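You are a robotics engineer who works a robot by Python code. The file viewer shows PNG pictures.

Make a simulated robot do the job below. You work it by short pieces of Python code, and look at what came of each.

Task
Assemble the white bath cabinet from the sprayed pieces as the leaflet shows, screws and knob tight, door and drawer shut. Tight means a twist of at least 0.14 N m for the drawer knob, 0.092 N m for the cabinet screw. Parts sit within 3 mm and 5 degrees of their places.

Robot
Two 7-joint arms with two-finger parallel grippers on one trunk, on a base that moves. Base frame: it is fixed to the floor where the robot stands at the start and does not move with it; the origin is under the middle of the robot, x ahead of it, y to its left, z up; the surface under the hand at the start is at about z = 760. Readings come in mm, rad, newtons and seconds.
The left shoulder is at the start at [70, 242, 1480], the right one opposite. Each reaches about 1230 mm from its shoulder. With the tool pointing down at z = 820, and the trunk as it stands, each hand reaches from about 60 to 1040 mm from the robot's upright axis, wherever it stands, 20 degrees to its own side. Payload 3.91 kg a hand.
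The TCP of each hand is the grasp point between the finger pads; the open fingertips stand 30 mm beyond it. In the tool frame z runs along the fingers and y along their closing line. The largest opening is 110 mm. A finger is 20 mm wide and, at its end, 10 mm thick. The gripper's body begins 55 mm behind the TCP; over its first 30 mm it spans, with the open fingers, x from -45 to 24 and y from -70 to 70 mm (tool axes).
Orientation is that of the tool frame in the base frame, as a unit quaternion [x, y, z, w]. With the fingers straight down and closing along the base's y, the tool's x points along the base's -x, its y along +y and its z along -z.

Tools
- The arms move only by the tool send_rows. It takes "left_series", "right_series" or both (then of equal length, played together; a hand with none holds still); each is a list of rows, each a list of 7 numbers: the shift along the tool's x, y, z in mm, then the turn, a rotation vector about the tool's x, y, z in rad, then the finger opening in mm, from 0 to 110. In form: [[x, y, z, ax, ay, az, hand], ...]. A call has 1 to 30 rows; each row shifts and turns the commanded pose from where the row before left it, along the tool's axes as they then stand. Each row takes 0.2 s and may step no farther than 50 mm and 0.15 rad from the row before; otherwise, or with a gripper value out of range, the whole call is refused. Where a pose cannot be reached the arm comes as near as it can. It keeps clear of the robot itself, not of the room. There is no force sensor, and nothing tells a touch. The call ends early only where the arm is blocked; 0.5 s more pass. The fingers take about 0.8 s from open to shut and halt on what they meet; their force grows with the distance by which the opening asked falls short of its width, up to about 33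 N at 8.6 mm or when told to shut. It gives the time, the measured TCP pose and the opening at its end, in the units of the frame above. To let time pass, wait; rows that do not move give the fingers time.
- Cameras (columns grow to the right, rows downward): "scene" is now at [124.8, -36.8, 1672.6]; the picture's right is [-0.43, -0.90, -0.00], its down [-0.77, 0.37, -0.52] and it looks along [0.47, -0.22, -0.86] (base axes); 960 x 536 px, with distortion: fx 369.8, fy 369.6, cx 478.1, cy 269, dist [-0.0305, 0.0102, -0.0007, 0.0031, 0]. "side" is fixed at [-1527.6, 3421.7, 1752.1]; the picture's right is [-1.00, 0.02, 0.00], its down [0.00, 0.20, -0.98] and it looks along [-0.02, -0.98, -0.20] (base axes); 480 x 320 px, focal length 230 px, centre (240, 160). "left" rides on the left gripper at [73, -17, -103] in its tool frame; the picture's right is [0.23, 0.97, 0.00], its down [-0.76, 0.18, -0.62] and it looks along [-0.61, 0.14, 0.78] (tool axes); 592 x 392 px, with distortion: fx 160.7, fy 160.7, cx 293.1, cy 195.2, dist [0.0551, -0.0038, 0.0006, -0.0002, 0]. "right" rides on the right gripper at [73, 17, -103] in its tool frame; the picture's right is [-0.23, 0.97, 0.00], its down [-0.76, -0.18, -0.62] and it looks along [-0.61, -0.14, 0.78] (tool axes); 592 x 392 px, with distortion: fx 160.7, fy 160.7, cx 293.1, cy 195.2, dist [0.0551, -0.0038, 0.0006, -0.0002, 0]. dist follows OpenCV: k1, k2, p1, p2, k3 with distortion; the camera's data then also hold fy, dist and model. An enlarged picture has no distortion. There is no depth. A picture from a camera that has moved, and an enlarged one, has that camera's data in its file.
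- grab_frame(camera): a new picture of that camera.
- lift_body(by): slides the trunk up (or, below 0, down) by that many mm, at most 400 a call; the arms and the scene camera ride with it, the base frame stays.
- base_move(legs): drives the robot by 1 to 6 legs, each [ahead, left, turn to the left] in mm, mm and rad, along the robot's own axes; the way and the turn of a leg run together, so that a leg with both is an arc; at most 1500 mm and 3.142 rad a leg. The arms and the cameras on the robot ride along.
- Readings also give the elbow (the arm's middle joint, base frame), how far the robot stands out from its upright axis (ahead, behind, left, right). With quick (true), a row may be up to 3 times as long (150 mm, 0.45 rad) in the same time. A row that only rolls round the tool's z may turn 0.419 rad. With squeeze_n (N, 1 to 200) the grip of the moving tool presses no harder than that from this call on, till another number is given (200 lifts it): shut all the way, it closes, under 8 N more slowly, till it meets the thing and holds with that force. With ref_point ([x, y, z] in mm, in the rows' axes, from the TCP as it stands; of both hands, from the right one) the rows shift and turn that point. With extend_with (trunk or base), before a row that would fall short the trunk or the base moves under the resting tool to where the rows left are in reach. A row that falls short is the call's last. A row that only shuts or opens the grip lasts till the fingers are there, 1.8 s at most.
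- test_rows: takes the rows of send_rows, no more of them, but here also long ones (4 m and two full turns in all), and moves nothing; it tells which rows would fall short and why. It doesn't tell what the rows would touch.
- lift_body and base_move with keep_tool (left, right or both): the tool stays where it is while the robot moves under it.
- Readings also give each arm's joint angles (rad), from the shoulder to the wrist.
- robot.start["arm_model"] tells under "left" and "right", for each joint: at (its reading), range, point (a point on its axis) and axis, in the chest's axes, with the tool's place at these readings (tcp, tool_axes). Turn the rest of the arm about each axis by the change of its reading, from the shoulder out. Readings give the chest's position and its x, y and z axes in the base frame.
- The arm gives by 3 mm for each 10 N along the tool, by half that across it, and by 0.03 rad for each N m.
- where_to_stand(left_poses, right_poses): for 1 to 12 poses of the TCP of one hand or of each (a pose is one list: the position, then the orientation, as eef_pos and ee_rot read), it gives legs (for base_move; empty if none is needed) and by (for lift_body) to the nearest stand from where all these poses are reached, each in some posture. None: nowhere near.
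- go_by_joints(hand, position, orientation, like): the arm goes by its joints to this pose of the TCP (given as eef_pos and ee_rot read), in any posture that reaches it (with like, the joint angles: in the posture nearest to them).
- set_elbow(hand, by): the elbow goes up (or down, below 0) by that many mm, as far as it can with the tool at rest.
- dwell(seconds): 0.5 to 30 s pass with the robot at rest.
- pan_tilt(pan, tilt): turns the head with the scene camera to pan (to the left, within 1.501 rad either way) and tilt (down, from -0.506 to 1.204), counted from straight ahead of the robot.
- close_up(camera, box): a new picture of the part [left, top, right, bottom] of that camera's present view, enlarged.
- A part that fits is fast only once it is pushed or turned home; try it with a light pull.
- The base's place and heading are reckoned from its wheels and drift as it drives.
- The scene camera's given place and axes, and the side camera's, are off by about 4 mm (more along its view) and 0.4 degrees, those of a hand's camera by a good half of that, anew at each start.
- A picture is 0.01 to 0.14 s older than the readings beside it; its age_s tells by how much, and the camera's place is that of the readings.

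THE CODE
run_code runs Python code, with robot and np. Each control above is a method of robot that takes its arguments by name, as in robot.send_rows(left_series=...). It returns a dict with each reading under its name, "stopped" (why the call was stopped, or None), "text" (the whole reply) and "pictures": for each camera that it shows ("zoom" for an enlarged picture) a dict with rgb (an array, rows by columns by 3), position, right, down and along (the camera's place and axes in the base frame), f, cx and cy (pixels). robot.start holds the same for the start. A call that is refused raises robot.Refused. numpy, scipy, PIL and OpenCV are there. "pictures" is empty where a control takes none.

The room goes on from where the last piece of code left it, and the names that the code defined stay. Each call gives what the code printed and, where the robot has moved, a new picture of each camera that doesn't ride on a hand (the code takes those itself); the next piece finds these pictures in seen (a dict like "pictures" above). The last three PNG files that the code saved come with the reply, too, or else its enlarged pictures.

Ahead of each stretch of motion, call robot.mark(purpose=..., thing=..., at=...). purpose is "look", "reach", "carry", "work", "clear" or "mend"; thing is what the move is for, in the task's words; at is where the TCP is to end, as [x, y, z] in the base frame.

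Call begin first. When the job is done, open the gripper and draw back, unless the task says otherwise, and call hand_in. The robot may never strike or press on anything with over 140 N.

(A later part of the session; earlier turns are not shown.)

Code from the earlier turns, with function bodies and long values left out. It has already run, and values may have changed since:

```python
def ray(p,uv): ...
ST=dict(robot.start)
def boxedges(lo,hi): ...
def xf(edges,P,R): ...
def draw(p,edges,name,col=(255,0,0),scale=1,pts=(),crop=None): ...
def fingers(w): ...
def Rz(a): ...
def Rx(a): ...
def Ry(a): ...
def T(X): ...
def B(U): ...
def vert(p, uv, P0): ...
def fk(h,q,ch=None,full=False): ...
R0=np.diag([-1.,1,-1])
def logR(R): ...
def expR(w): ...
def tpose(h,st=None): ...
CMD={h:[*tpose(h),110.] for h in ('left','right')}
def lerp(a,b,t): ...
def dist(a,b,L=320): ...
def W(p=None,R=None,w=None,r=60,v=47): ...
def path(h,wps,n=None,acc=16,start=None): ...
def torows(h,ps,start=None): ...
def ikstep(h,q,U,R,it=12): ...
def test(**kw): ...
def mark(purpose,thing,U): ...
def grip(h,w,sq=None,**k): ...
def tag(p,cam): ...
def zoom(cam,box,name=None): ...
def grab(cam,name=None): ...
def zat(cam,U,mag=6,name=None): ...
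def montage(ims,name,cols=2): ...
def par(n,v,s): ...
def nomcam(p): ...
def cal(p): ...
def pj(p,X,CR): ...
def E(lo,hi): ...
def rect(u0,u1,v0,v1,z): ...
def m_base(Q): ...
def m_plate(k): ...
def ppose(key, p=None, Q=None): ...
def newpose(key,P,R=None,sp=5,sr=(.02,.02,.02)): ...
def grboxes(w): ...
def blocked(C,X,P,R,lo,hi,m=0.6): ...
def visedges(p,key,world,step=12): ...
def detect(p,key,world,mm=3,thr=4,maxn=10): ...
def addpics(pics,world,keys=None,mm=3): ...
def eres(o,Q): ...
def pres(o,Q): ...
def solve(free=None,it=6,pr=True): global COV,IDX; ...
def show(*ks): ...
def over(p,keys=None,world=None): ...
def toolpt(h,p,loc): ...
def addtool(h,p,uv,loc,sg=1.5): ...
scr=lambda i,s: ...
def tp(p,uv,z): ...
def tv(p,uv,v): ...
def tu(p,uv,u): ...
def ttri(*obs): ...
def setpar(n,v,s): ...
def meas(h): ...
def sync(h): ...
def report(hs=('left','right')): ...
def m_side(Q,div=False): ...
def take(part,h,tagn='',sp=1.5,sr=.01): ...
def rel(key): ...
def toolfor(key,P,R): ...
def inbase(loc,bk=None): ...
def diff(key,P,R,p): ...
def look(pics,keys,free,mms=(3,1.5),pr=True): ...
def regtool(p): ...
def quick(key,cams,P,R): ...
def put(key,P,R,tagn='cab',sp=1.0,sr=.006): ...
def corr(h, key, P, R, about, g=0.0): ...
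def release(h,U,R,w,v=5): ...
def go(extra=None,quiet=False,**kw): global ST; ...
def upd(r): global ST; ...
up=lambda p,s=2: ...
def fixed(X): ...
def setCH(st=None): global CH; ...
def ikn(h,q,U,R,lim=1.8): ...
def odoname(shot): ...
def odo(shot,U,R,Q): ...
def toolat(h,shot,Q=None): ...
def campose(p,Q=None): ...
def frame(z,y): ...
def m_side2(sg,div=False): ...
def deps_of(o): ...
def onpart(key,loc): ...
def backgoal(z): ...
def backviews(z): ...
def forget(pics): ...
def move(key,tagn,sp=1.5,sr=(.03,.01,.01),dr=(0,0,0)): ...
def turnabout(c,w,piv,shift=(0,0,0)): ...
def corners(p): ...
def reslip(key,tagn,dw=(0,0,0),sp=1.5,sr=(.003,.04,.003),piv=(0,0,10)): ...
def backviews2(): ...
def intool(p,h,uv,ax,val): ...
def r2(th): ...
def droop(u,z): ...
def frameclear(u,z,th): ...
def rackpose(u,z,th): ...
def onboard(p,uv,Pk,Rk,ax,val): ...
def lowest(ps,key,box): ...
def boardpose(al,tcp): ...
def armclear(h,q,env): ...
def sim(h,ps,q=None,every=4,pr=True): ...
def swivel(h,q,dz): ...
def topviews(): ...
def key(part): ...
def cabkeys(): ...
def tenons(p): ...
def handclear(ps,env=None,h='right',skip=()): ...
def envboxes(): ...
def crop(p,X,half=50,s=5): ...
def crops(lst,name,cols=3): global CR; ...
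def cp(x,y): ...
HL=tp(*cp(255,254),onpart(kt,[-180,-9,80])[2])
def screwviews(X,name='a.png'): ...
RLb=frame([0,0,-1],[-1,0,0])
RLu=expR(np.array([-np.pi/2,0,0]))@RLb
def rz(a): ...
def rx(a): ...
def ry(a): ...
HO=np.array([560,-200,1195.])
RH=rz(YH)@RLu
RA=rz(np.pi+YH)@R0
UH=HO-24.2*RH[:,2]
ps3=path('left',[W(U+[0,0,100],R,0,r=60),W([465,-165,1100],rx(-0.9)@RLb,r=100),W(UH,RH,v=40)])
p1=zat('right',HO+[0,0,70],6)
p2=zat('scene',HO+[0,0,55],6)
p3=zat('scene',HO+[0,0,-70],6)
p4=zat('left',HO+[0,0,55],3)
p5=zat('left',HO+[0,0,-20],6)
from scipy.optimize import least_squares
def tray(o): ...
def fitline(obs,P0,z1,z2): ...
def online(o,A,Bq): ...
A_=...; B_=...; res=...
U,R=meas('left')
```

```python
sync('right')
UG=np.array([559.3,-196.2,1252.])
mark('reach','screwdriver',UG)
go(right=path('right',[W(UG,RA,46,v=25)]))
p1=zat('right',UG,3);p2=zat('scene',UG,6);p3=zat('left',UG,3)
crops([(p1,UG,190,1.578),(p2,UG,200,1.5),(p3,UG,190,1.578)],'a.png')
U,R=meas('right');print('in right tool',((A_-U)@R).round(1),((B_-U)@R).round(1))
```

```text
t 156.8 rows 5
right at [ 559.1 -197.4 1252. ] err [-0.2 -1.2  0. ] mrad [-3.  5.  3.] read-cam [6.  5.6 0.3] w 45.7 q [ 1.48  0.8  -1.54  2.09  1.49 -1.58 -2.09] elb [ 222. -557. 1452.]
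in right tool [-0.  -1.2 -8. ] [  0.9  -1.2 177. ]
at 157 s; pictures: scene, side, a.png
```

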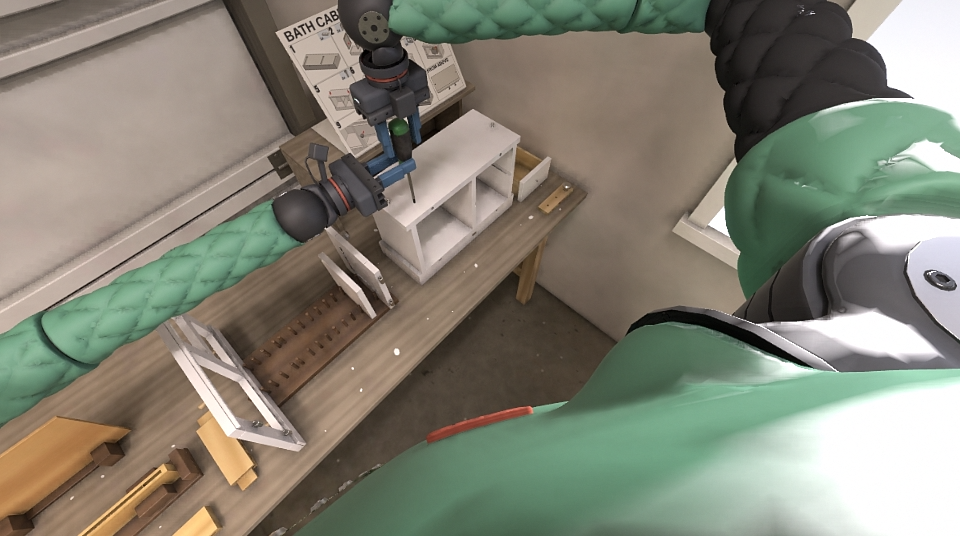

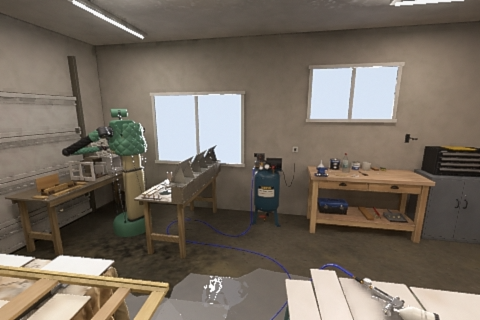

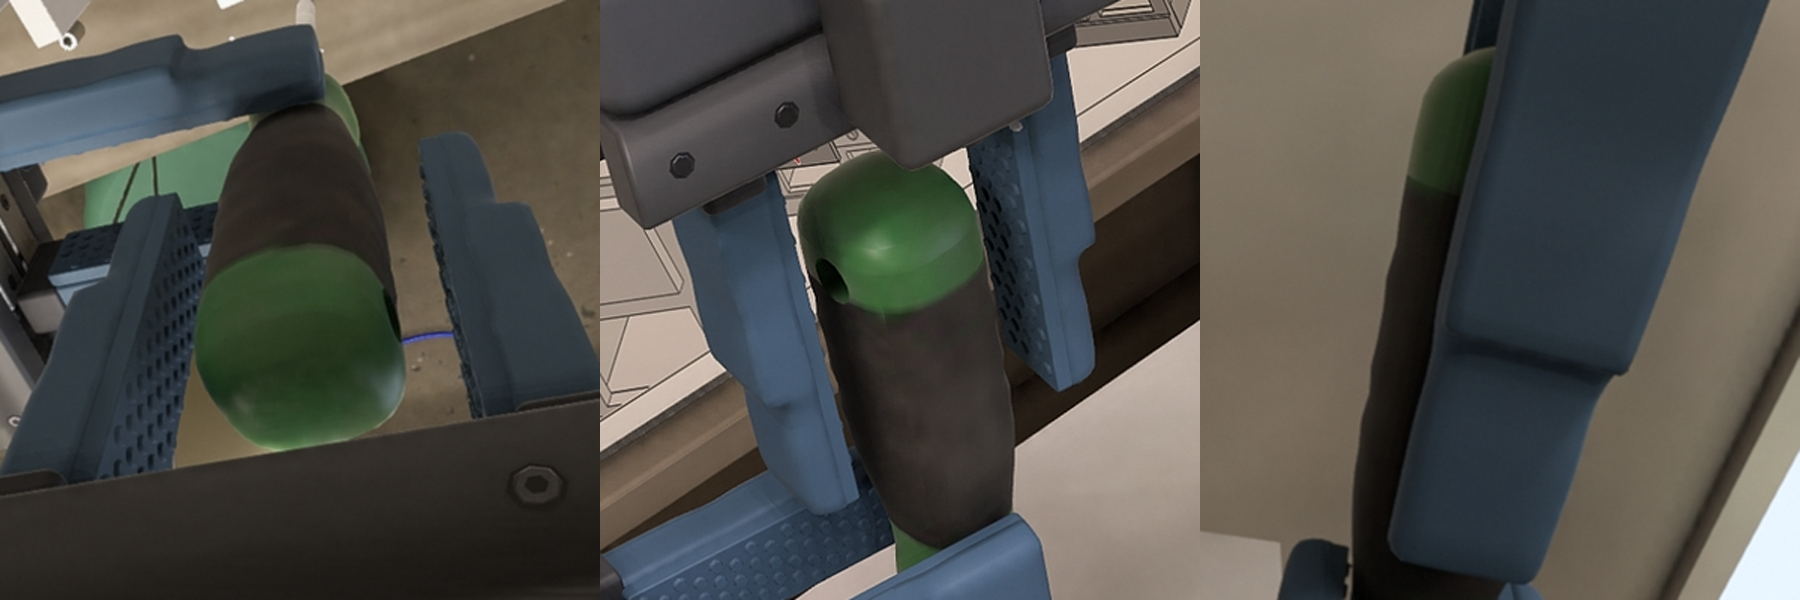

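```python
grip('right',0,sq=200)
HO_L=[x.copy() for x in meas('left')];HO_R=[x.copy() for x in meas('right')]
mark('clear','screwdriver',[630,-45,1105])
grip('left',50)
U,R=CMD['left'][:2]
RV=rz(-0.1)@rx(0.2)@RLu;print(RV[:,2])
psl=path('left',[W(U-75*R[:,2],R,50,r=35,v=30),W([628,-45,1105],RV,50,v=35)])
sim('left',psl,every=2);print(handclear(psl,h='left'));report(['right'])
```

```text
t 158.1 rows 1
right at [ 558.9 -197.1 1252.5] err [-0.4 -0.9  0.5] mrad [-2.  2.  4.] read-cam [6.2 6.6 0.1] w 28.8 q [ 1.48  0.8  -1.54  2.09  1.49 -1.57 -2.09] elb [ 218. -558. 1449.]
t 158.7 rows 1
left at [ 562.2 -175.4 1194.7] err [-1.4  0.6 -0.3] mrad [ 3. -0. -0.] read-cam [ 5.5  6.8 -0.2] w 50.3 q [ 0.96  0.66 -1.43  2.    0.28  0.03 -2.4 ] elb [ 608.  522. 1233.]
[-0.1  -0.98 -0.2 ]
1 [ 568. -150. 1195.] [ 0.98  0.69 -1.45  2.03  0.29  0.05 -2.38] elb [ 614.  540. 1238.] wr [ 587.   41. 1202.] (103, 'fore-frame@rack2') 
3 [ 581.  -98. 1184.] [ 1.    0.79 -1.49  2.06  0.29  0.1  -2.37] elb [ 605.  589. 1261.] wr [ 599.   93. 1196.] (107, 'fore-frame@rack2') 
5 [ 606.  -69. 1143.] [ 1.05  0.84 -1.58  2.03  0.28  0.11 -2.36] elb [ 607.  609. 1286.] wr [ 620.  122. 1172.] (98, 'fore-frame@rack2') 
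7 [ 625.  -48. 1110.] [ 1.1   0.86 -1.67  2.    0.27  0.12 -2.34] elb [ 610.  618. 1303.] wr [ 636.  141. 1152.] (86, 'fore-frame@rack2') 
8 [ 628.  -45. 1105.] [ 1.11  0.87 -1.68  1.99  0.27  0.12 -2.34] elb [ 610.  618. 1305.] wr [ 638.  144. 1150.] (85, 'fore-frame@rack2') 
left min clearance (85, 'fore-frame@rack2') max err 0.001 limit margin 0.45
(101, 'top@cab', 7)
right at [ 557.8 -197.9 1251.1] err [-1.5 -1.7 -0.9] mrad [-5.  4.  4.] read-cam [ 6.1  6.1 -0.3] w 28.8 q [ 1.48  0.8  -1.54  2.09  1.49 -1.58 -2.09] elb [ 218. -558. 1449.]
at 159 s; pictures: scene, side
```

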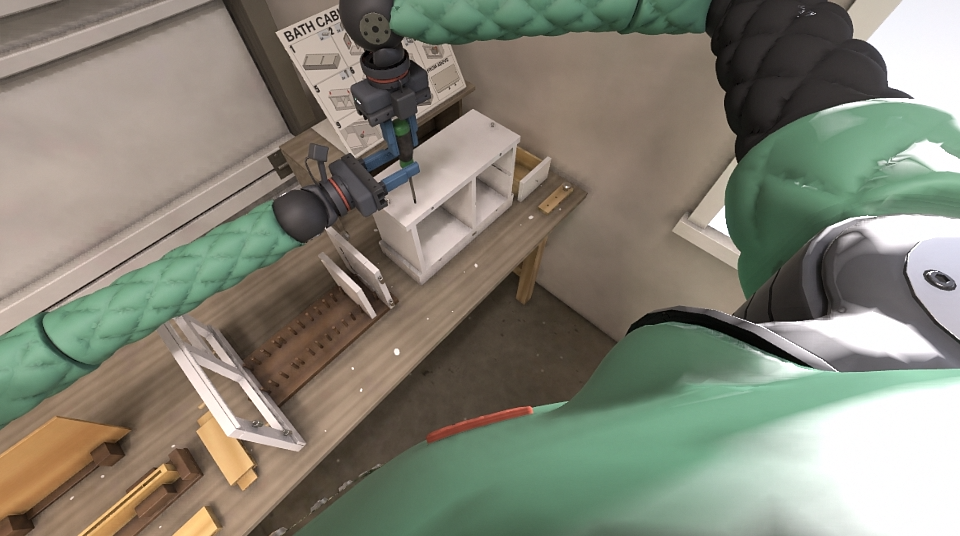

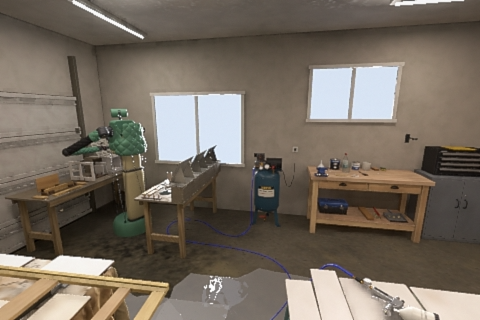

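```python
U,R=sync('right');RB=rz(np.pi)@R0
Uo=np.array([634.5,-177.5,1232.])
psr=[tuple(CMD['right'])]*3+path('right',[W(Uo+[-20,-5,10],RB,0,r=20,v=30),W(Uo,RB,0,v=20)],n=6)
mark('carry','screwdriver',Uo)
go(left=psl,right=psr)
def sv3(X,name='a.png',hs=(70,50,70)):
    a=[zat('right',X,6),zat('scene',X,6),zat('left',X,6)];crops([(p,X,h,300/h) for p,h in zip(a,hs)],name);return a
a=sv3(HL+[0,0,17])
```

```text
t 161.6 rows 9
left at [ 627.6  -43.9 1105.2] err [-0.4  1.1  0.2] mrad [ 2.  1. -5.] read-cam [4.5 8.3 0.1] w 50.3 q [ 1.08  0.88 -1.66  1.99  0.26  0.13 -2.36] elb [ 602.  626. 1307.]
right at [ 635.9 -178.  1233.4] err [ 1.4 -0.5  1.4] mrad [ 1. -3. -8.] read-cam [6.1 6.8 0. ] w 28.8 q [ 1.46  0.68 -1.54  1.92  1.47 -1.56 -2.28] elb [ 279. -526. 1436.]
at 162 s; pictures: scene, side, a.png
```

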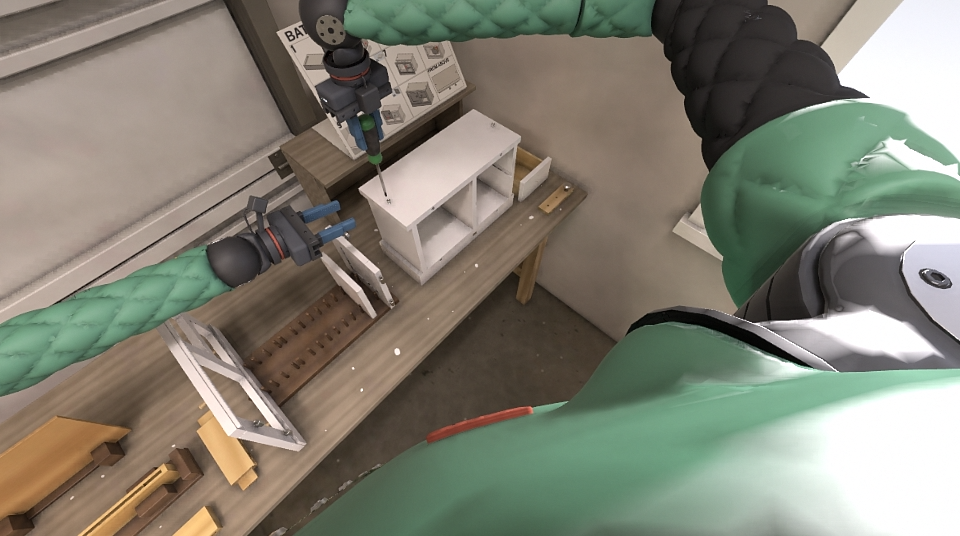

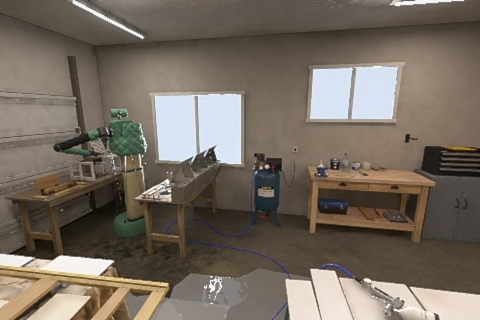

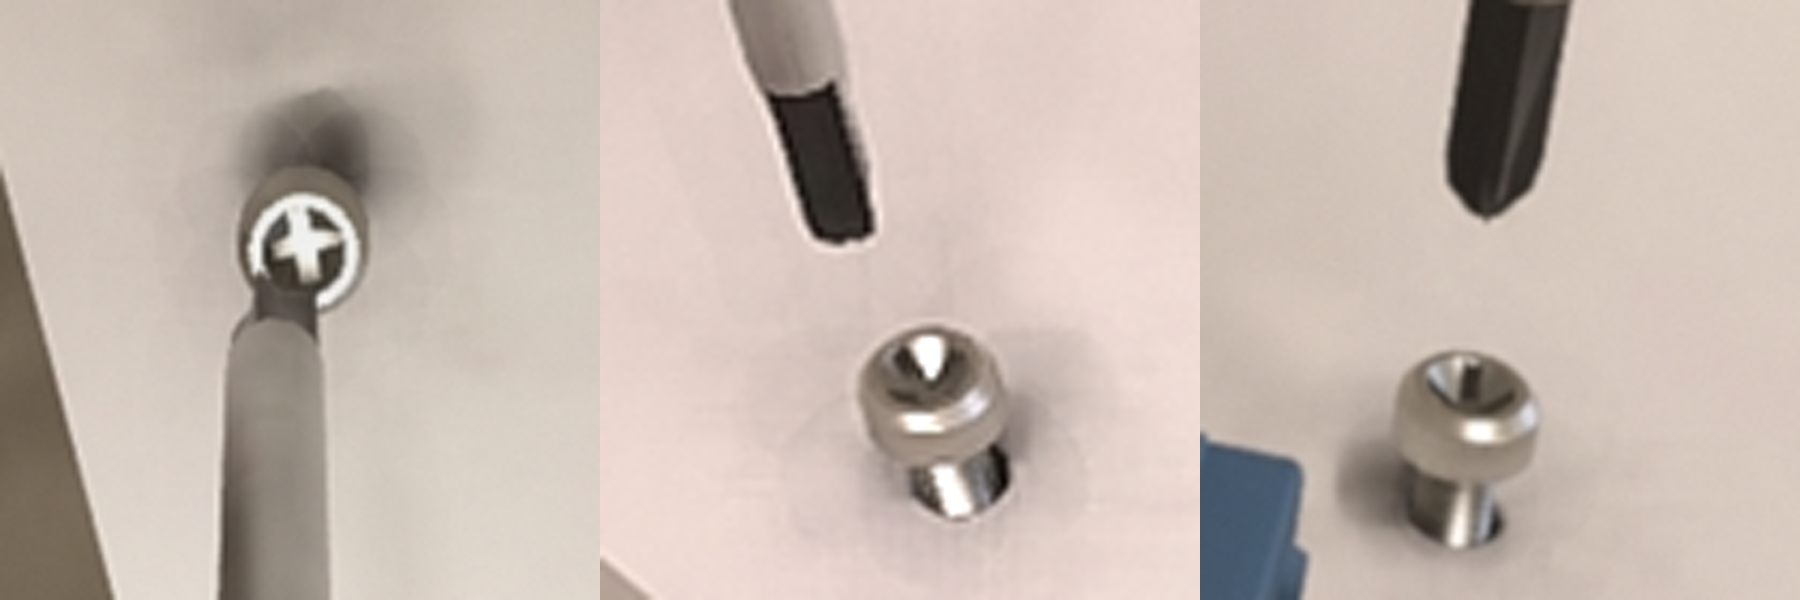

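```python
tip=ttri(cp(846,240),cp(1488,220));head=ttri(cp(305,250),cp(928,368),cp(1470,385));print(tip,head)
U,R=meas('right');print('tip in tool',((tip[0]-U)@R).round(1))
print('tip seen by right',intool(cp(286,290)[0],'right',cp(286,290)[1],2,180))
ims=[]
for p,h in zip(a,(30,30,45)):
    im=crop(p,tip[0]+[0,0,6],h,300/h)[0];ims.append((255*np.clip(im/130.,0,1)**0.8).astype(np.uint8));print(p['f'],T(p['position']).round())
montage(ims,'b.png',3)
```

```text
(array([ 636.9, -176.2, 1054.7]), [0.3, 0.3]) (array([ 636.3, -178.5, 1041.2]), [0.3, 0.3, 0.3])
tip in tool [  0.5  -1.6 178.7]
tip seen by right [  1.1  -0.5 180. ]
969.0 [ 714. -187. 1337.]
2179.4 [ 109.  102. 1677.]
970.1 [ 654.   47. 1198.]
at 162 s; pictures: b.png
```

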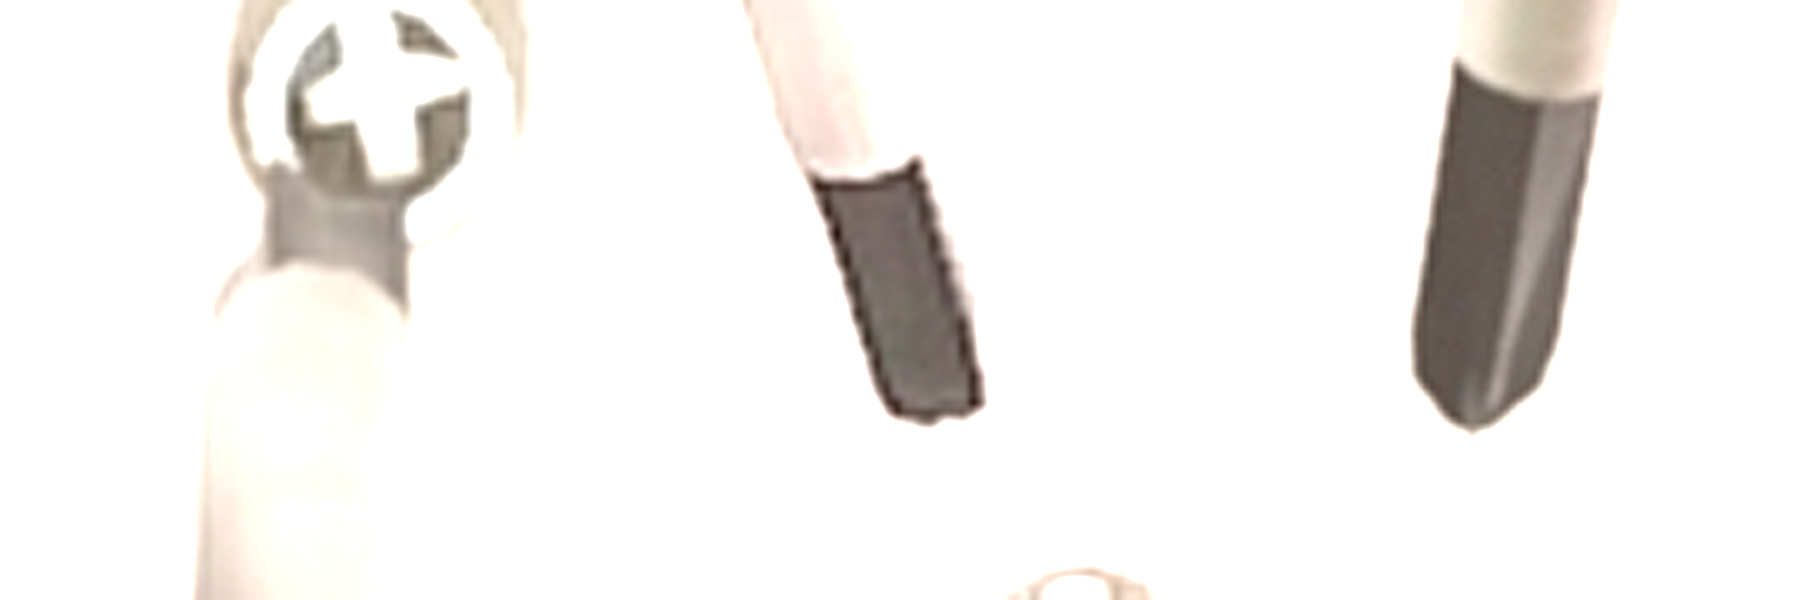

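```python
print('shaft',[intool(a[0],'right',uv,0,0.5) for uv in []])
TL=np.array([0.5,-1.4,178.7]);SH=np.array([636.0,-178.3,1041.0])
print(robot.test_rows(right_series=[[0,0,0,0,0,0.41,0]]*3,ref_point=list(TL))['text'][:600])
U,R=sync('right')
Rn=rz(np.pi-0.30)@R0;Un=SH+[0,0,2.0]-Rn@TL
mark('work','cabinet screw',Un+[0,0,-7])
go(right=path('right',[W(Un,Rn,0,v=30)]))
a=sv3(SH,hs=(50,40,50))
```

```text
shaft []
every row is in reach
t 163.0 rows 6
right at [ 635.1 -178.4 1221.2] err [-0.   1.1 -0.5] mrad [-1.  2.  7.] read-cam [5.9 6.2 0.3] w 28.8 q [ 1.45  0.68 -1.55  1.92  1.46 -1.55 -2.  ] elb [ 278. -523. 1432.]
at 163 s; pictures: scene, side, a.png
```

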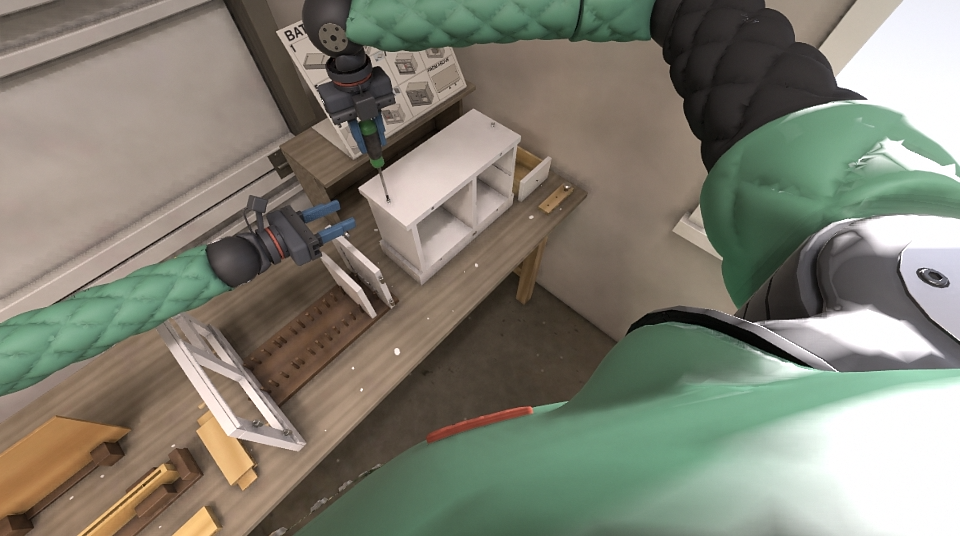

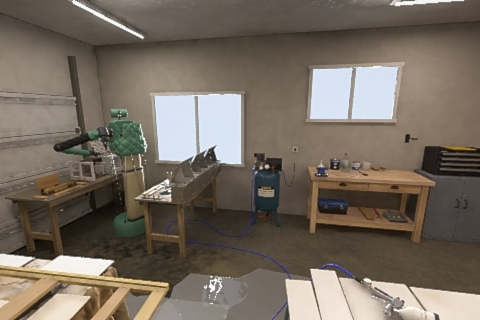

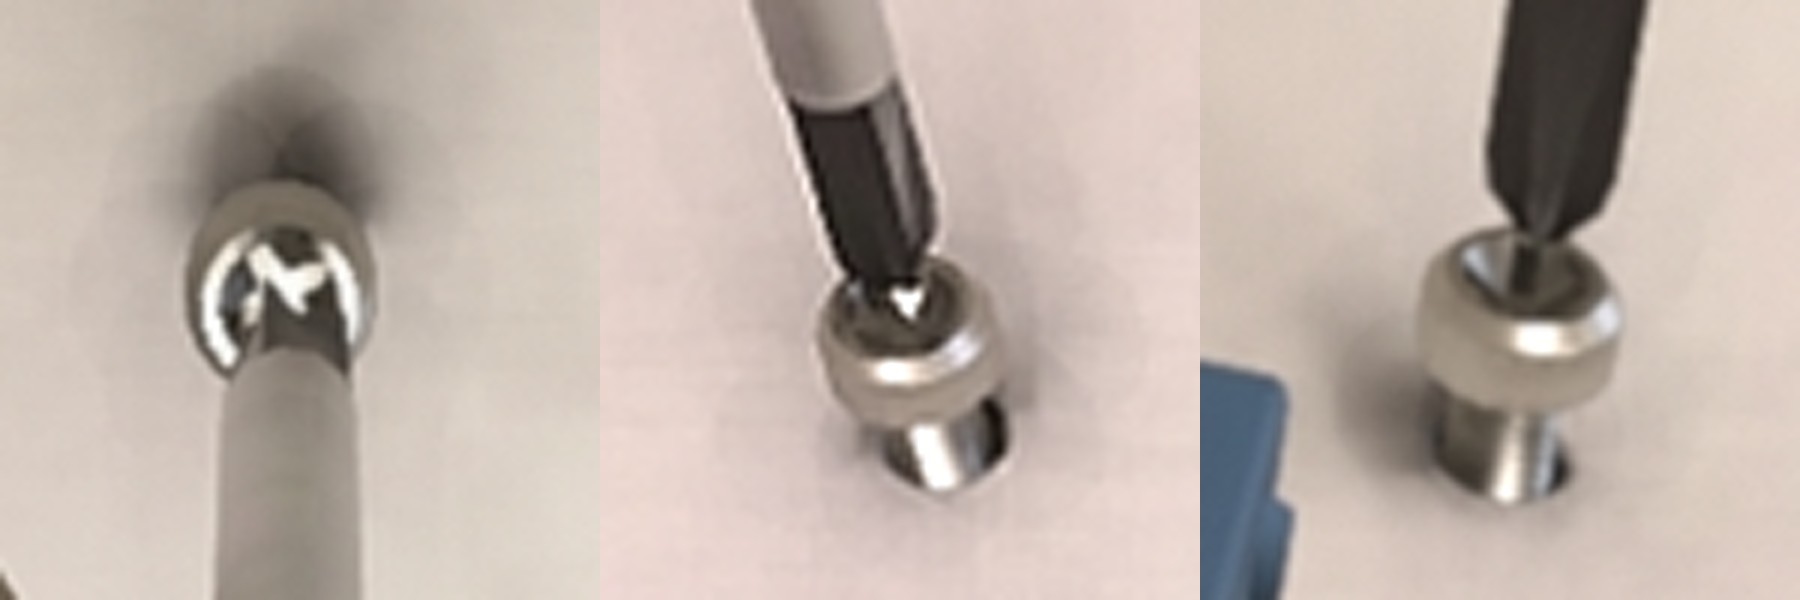

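```python
U,R=CMD['right'][:2]
go(right=path('right',[W(U+[0.3,0,-6.5],R,0,v=4)]))
a=sv3(SH,hs=(50,40,50))
```

```text
t 164.0 rows 3
right at [ 636.1 -178.8 1216.9] err [0.7 0.7 1.7] mrad [-0.  3.  8.] read-cam [ 5.4  6.5 -0.3] w 28.8 q [ 1.44  0.68 -1.55  1.91  1.45 -1.55 -2.  ] elb [ 278. -523. 1427.]
at 164 s; pictures: scene, side, a.png
```

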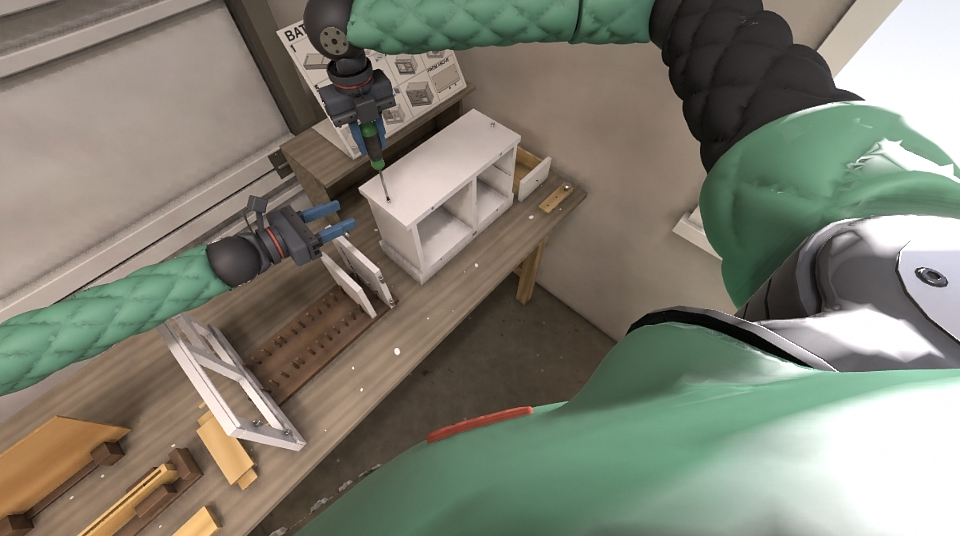

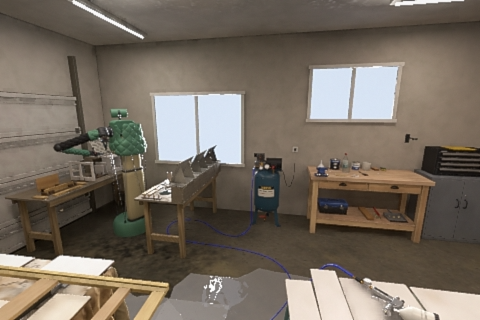

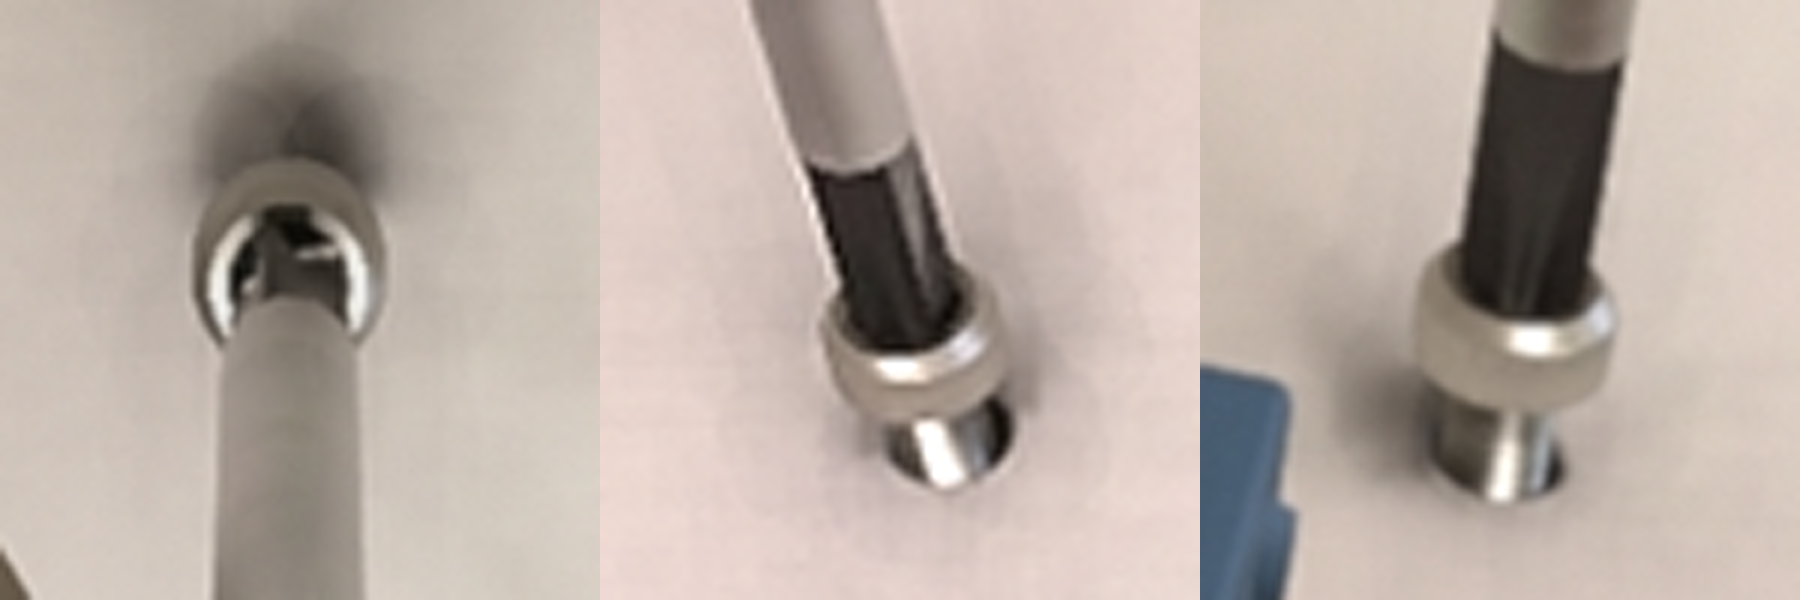

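```python
def rollrows(ang,vmax=0.41,acc=0.16):
    s=np.sign(ang);A=abs(ang)
    for n in range(1,40):
        v=np.array([min(vmax,acc*(i+1),acc*(n-i)) for i in range(n)])
        if v.sum()>=A: break
    return [[0,0,0,0,0,float(s*x*A/v.sum())] for x in v]
def sendraw(h,rows,ref=None,w=None,extra=None,quiet=False):
    """rows: 6 numbers each (tool axes), about ref (tool coordinates)"""
    U,R,w0=CMD[h];w=w0 if w is None else w;ref_=np.zeros(3) if ref is None else np.array(ref,float)
    kw={h+'_series':[[float(x) for x in r[:6]]+[float(r[6] if len(r)>6 else w)] for r in rows]}
    if ref is not None: kw['ref_point']=[float(x) for x in ref]
    r=robot.send_rows(**kw,**(extra or {}));upd(r)
    P=U+R@ref_
    for q in kw[h+'_series']:
        P=P+R@np.array(q[:3]);R=R@expR(np.array(q[3:6]))
    CMD[h]=[P-R@ref_,R,kw[h+'_series'][-1][6]]
    if r['stopped']:
        print('STOPPED',r['stopped']);report([h]);sync(h);raise RuntimeError('stopped')
    if not quiet: print('t',ST['t'],'rows',len(rows));report([h])
    return r
def tipnow():
    U,R=meas('right');return (U+R@TL).round(1)
print(np.round([r[5] for r in rollrows(2.4)],2))
sendraw('right',[[0,0,2,0,0,0]]+rollrows(2.4),ref=TL)
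print('tip',tipnow(),'cmd tip',(CMD['right'][0]+CMD['right'][1]@TL).round(1))
a=sv3(SH,hs=(50,40,50))
```

```text
[0.15 0.3  0.38 0.38 0.38 0.38 0.3  0.15]
t 166.3 rows 9
right at [ 636.6 -176.4 1215.9] err [0.4 0.4 2.7] mrad [ 2. -1.  4.] read-cam [ 5.9  7.  -0.5] w 28.8 q [ 1.35  0.67 -1.44  1.91  1.4  -1.62  0.39] elb [ 275. -517. 1391.]
tip [ 636.8 -177.5 1037.2] cmd tip [ 636.3 -178.3 1034.5]
at 166 s; pictures: scene, side, a.png
```

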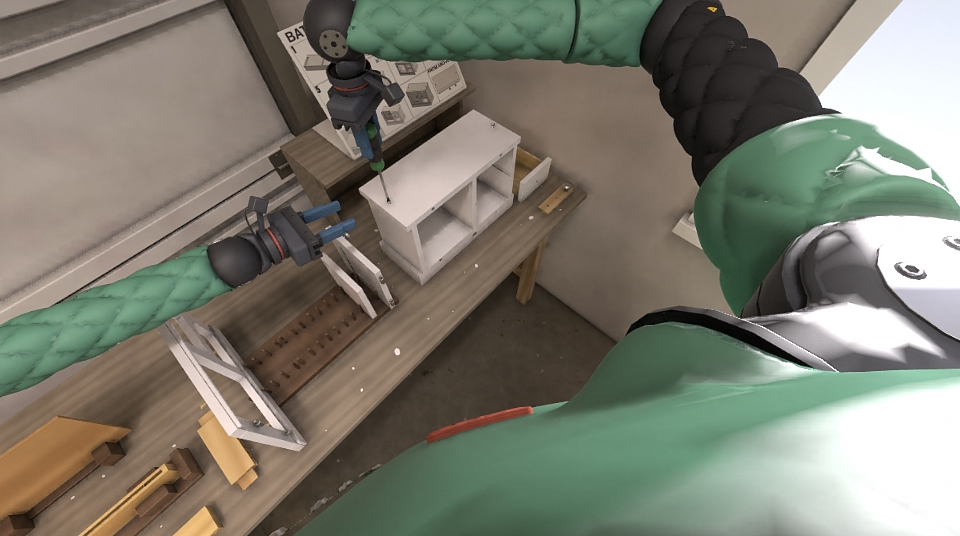

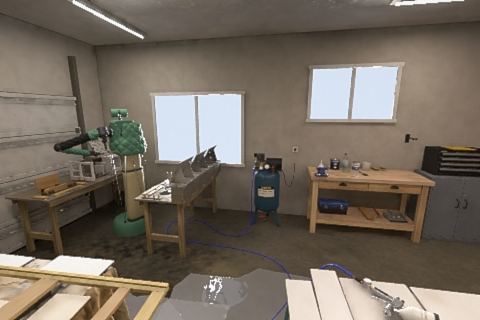

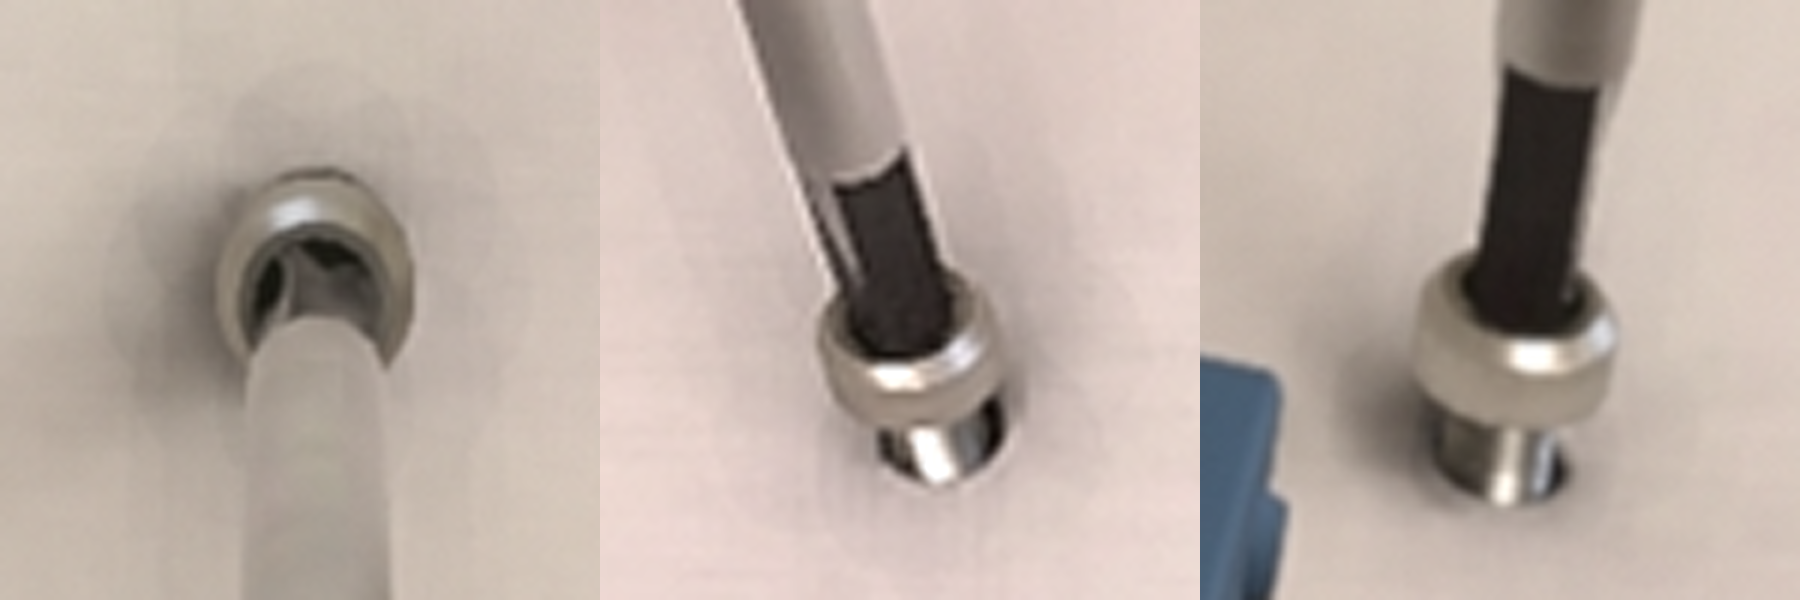

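```python
def gap(p,X):
    return crop(p,X,40,7.5)
sendraw('right',[[0,0,1,0,0,0]]+rollrows(2.45),ref=TL)
print('tip',tipnow(),'cmd tip',(CMD['right'][0]+CMD['right'][1]@TL).round(1))
a=sv3(SH,hs=(50,40,50))
print(ST["right joints allow a turn about the tool's z of"])
```

```text
t 168.4 rows 9
right at [ 638.5 -178.7 1215.2] err [1.1 0.7 3. ] mrad [-2.  6.  3.] read-cam [5.3 6.7 0.8] w 28.8 q [ 1.23  0.65 -1.29  1.9   1.33 -1.72  2.82] elb [ 272. -508. 1343.]
tip [ 636.4 -177.9 1036.6] cmd tip [ 636.3 -178.3 1033.5]
[0.175, -5.76]
at 168 s; pictures: scene, side, a.png
```

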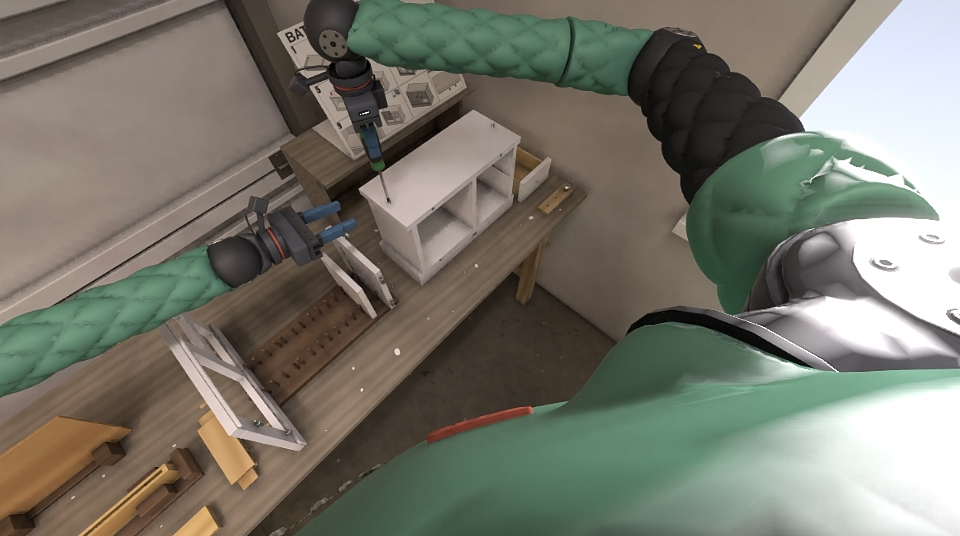

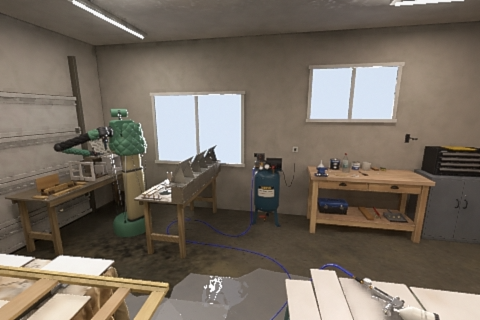

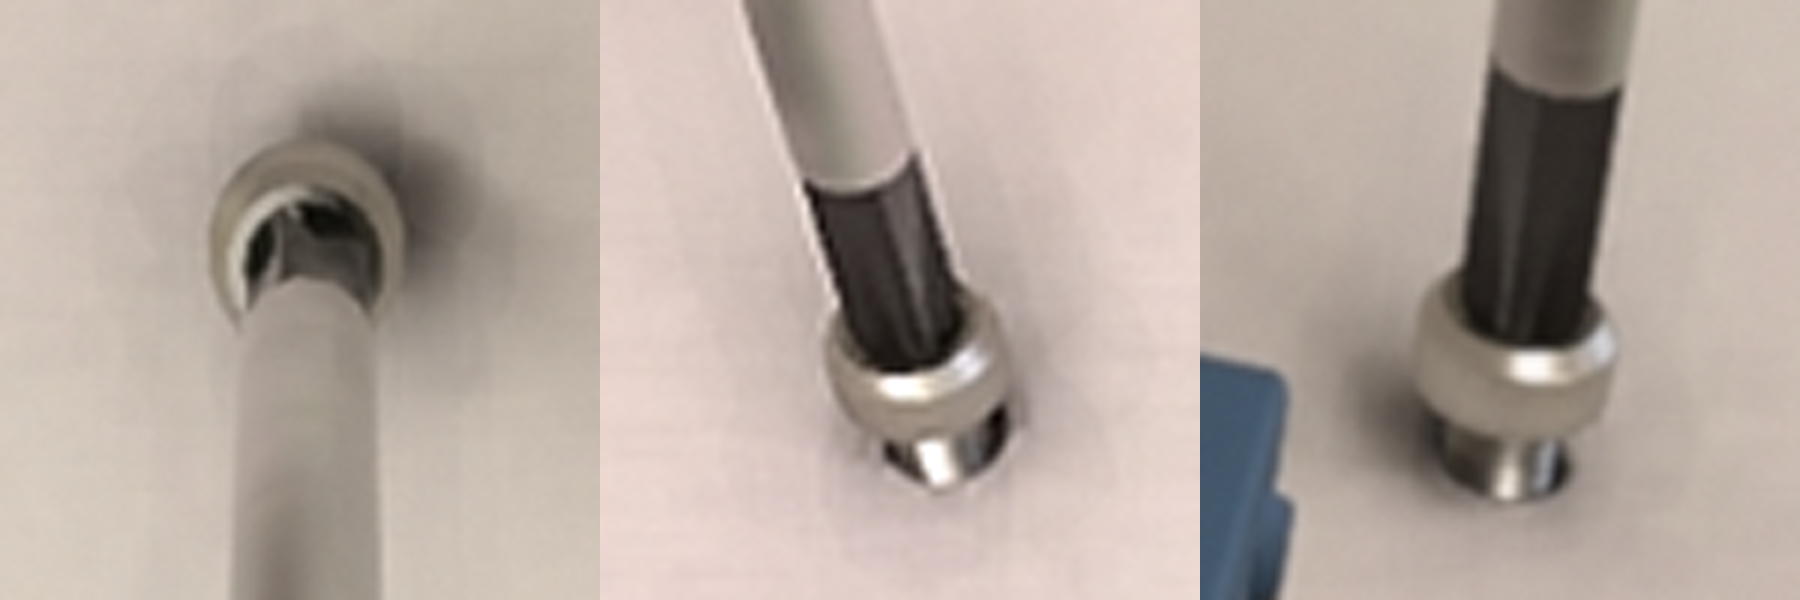

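```python
sendraw('right',[[0,0,-7.5,0,0,0]]+rollrows(-1.5*np.pi,acc=0.2),ref=TL)
print('tip',tipnow(),'cmd tip',(CMD['right'][0]+CMD['right'][1]@TL).round(1))
a=sv3(SH,hs=(50,40,50))
```

```text
t 171.8 rows 14
right at [ 635.1 -178.6 1219.5] err [-0.1  0.8 -0.2] mrad [-0.  4.  5.] read-cam [ 6.7  7.2 -0.2] w 28.8 q [ 1.42  0.68 -1.52  1.91  1.44 -1.56 -1.86] elb [ 277. -522. 1424.]
tip [ 635.5 -177.6 1040.8] cmd tip [ 636.3 -178.3 1041. ]
at 172 s; pictures: scene, side, a.png
```

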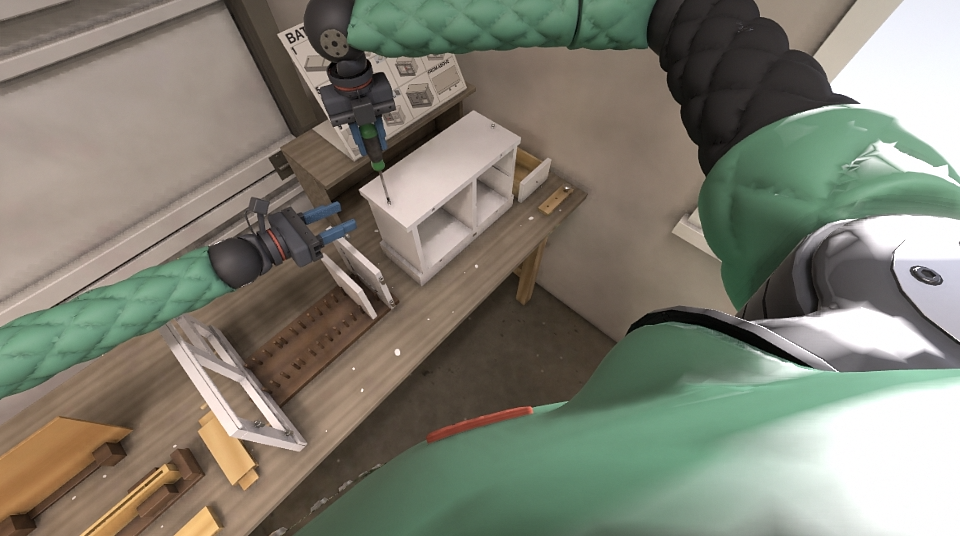

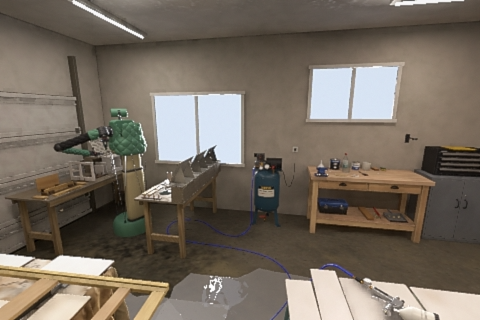

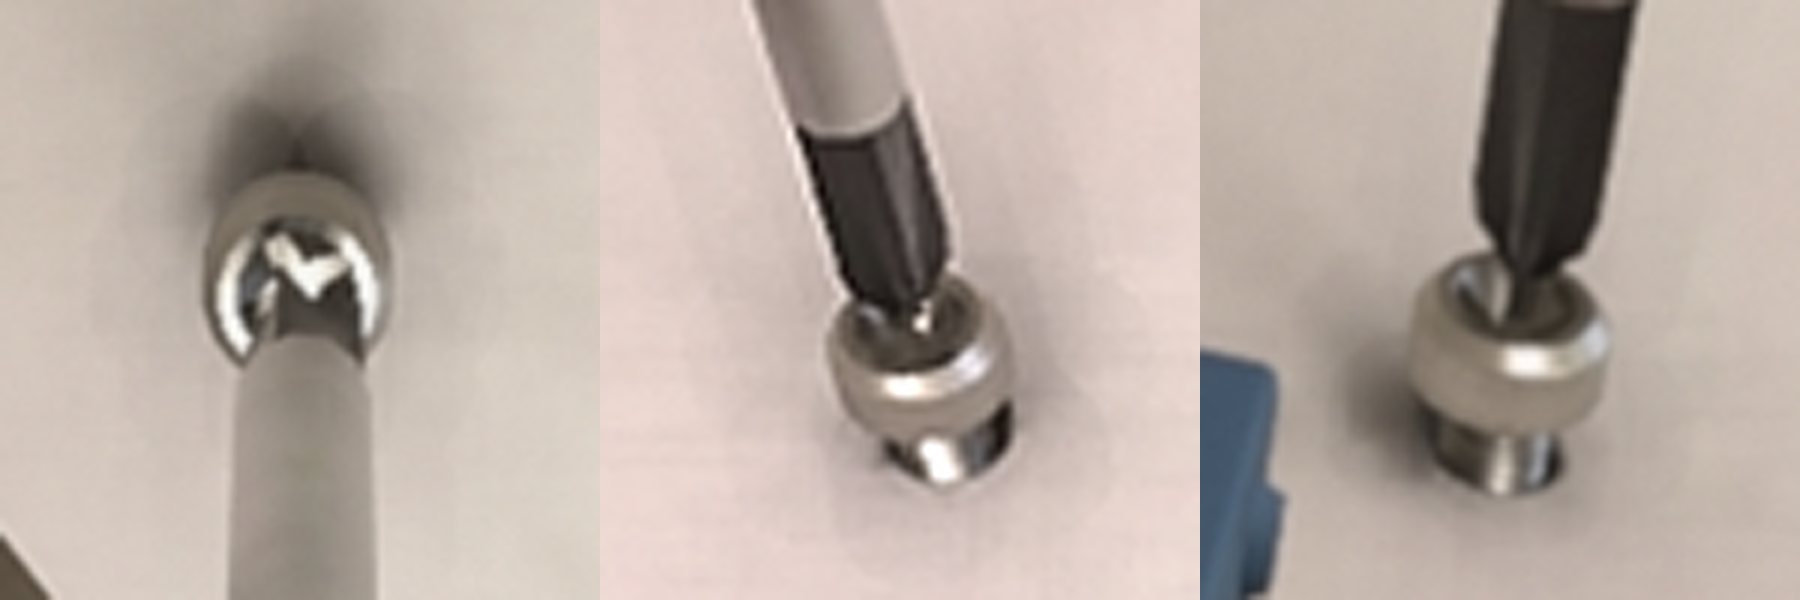

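```python
sendraw('right',[[0,0,5,0,0,0],[0,0,3.8,0,0,0]]+rollrows(1.5*np.pi),ref=TL)
print('tip',tipnow(),'cmd tip',(CMD['right'][0]+CMD['right'][1]@TL).round(1))
a=sv3(SH,hs=(50,40,50))
```

```text
t 175.6 rows 16
right at [ 636.5 -177.8 1213.6] err [-0.8  1.6  2.7] mrad [-5.  2.  0.] read-cam [6.1 7.5 0.5] w 28.8 q [ 1.23  0.65 -1.28  1.9   1.32 -1.73  2.82] elb [ 272. -507. 1341.]
tip [ 635.  -177.6 1034.9] cmd tip [ 636.3 -178.3 1032.2]
at 176 s; pictures: scene, side, a.png
```

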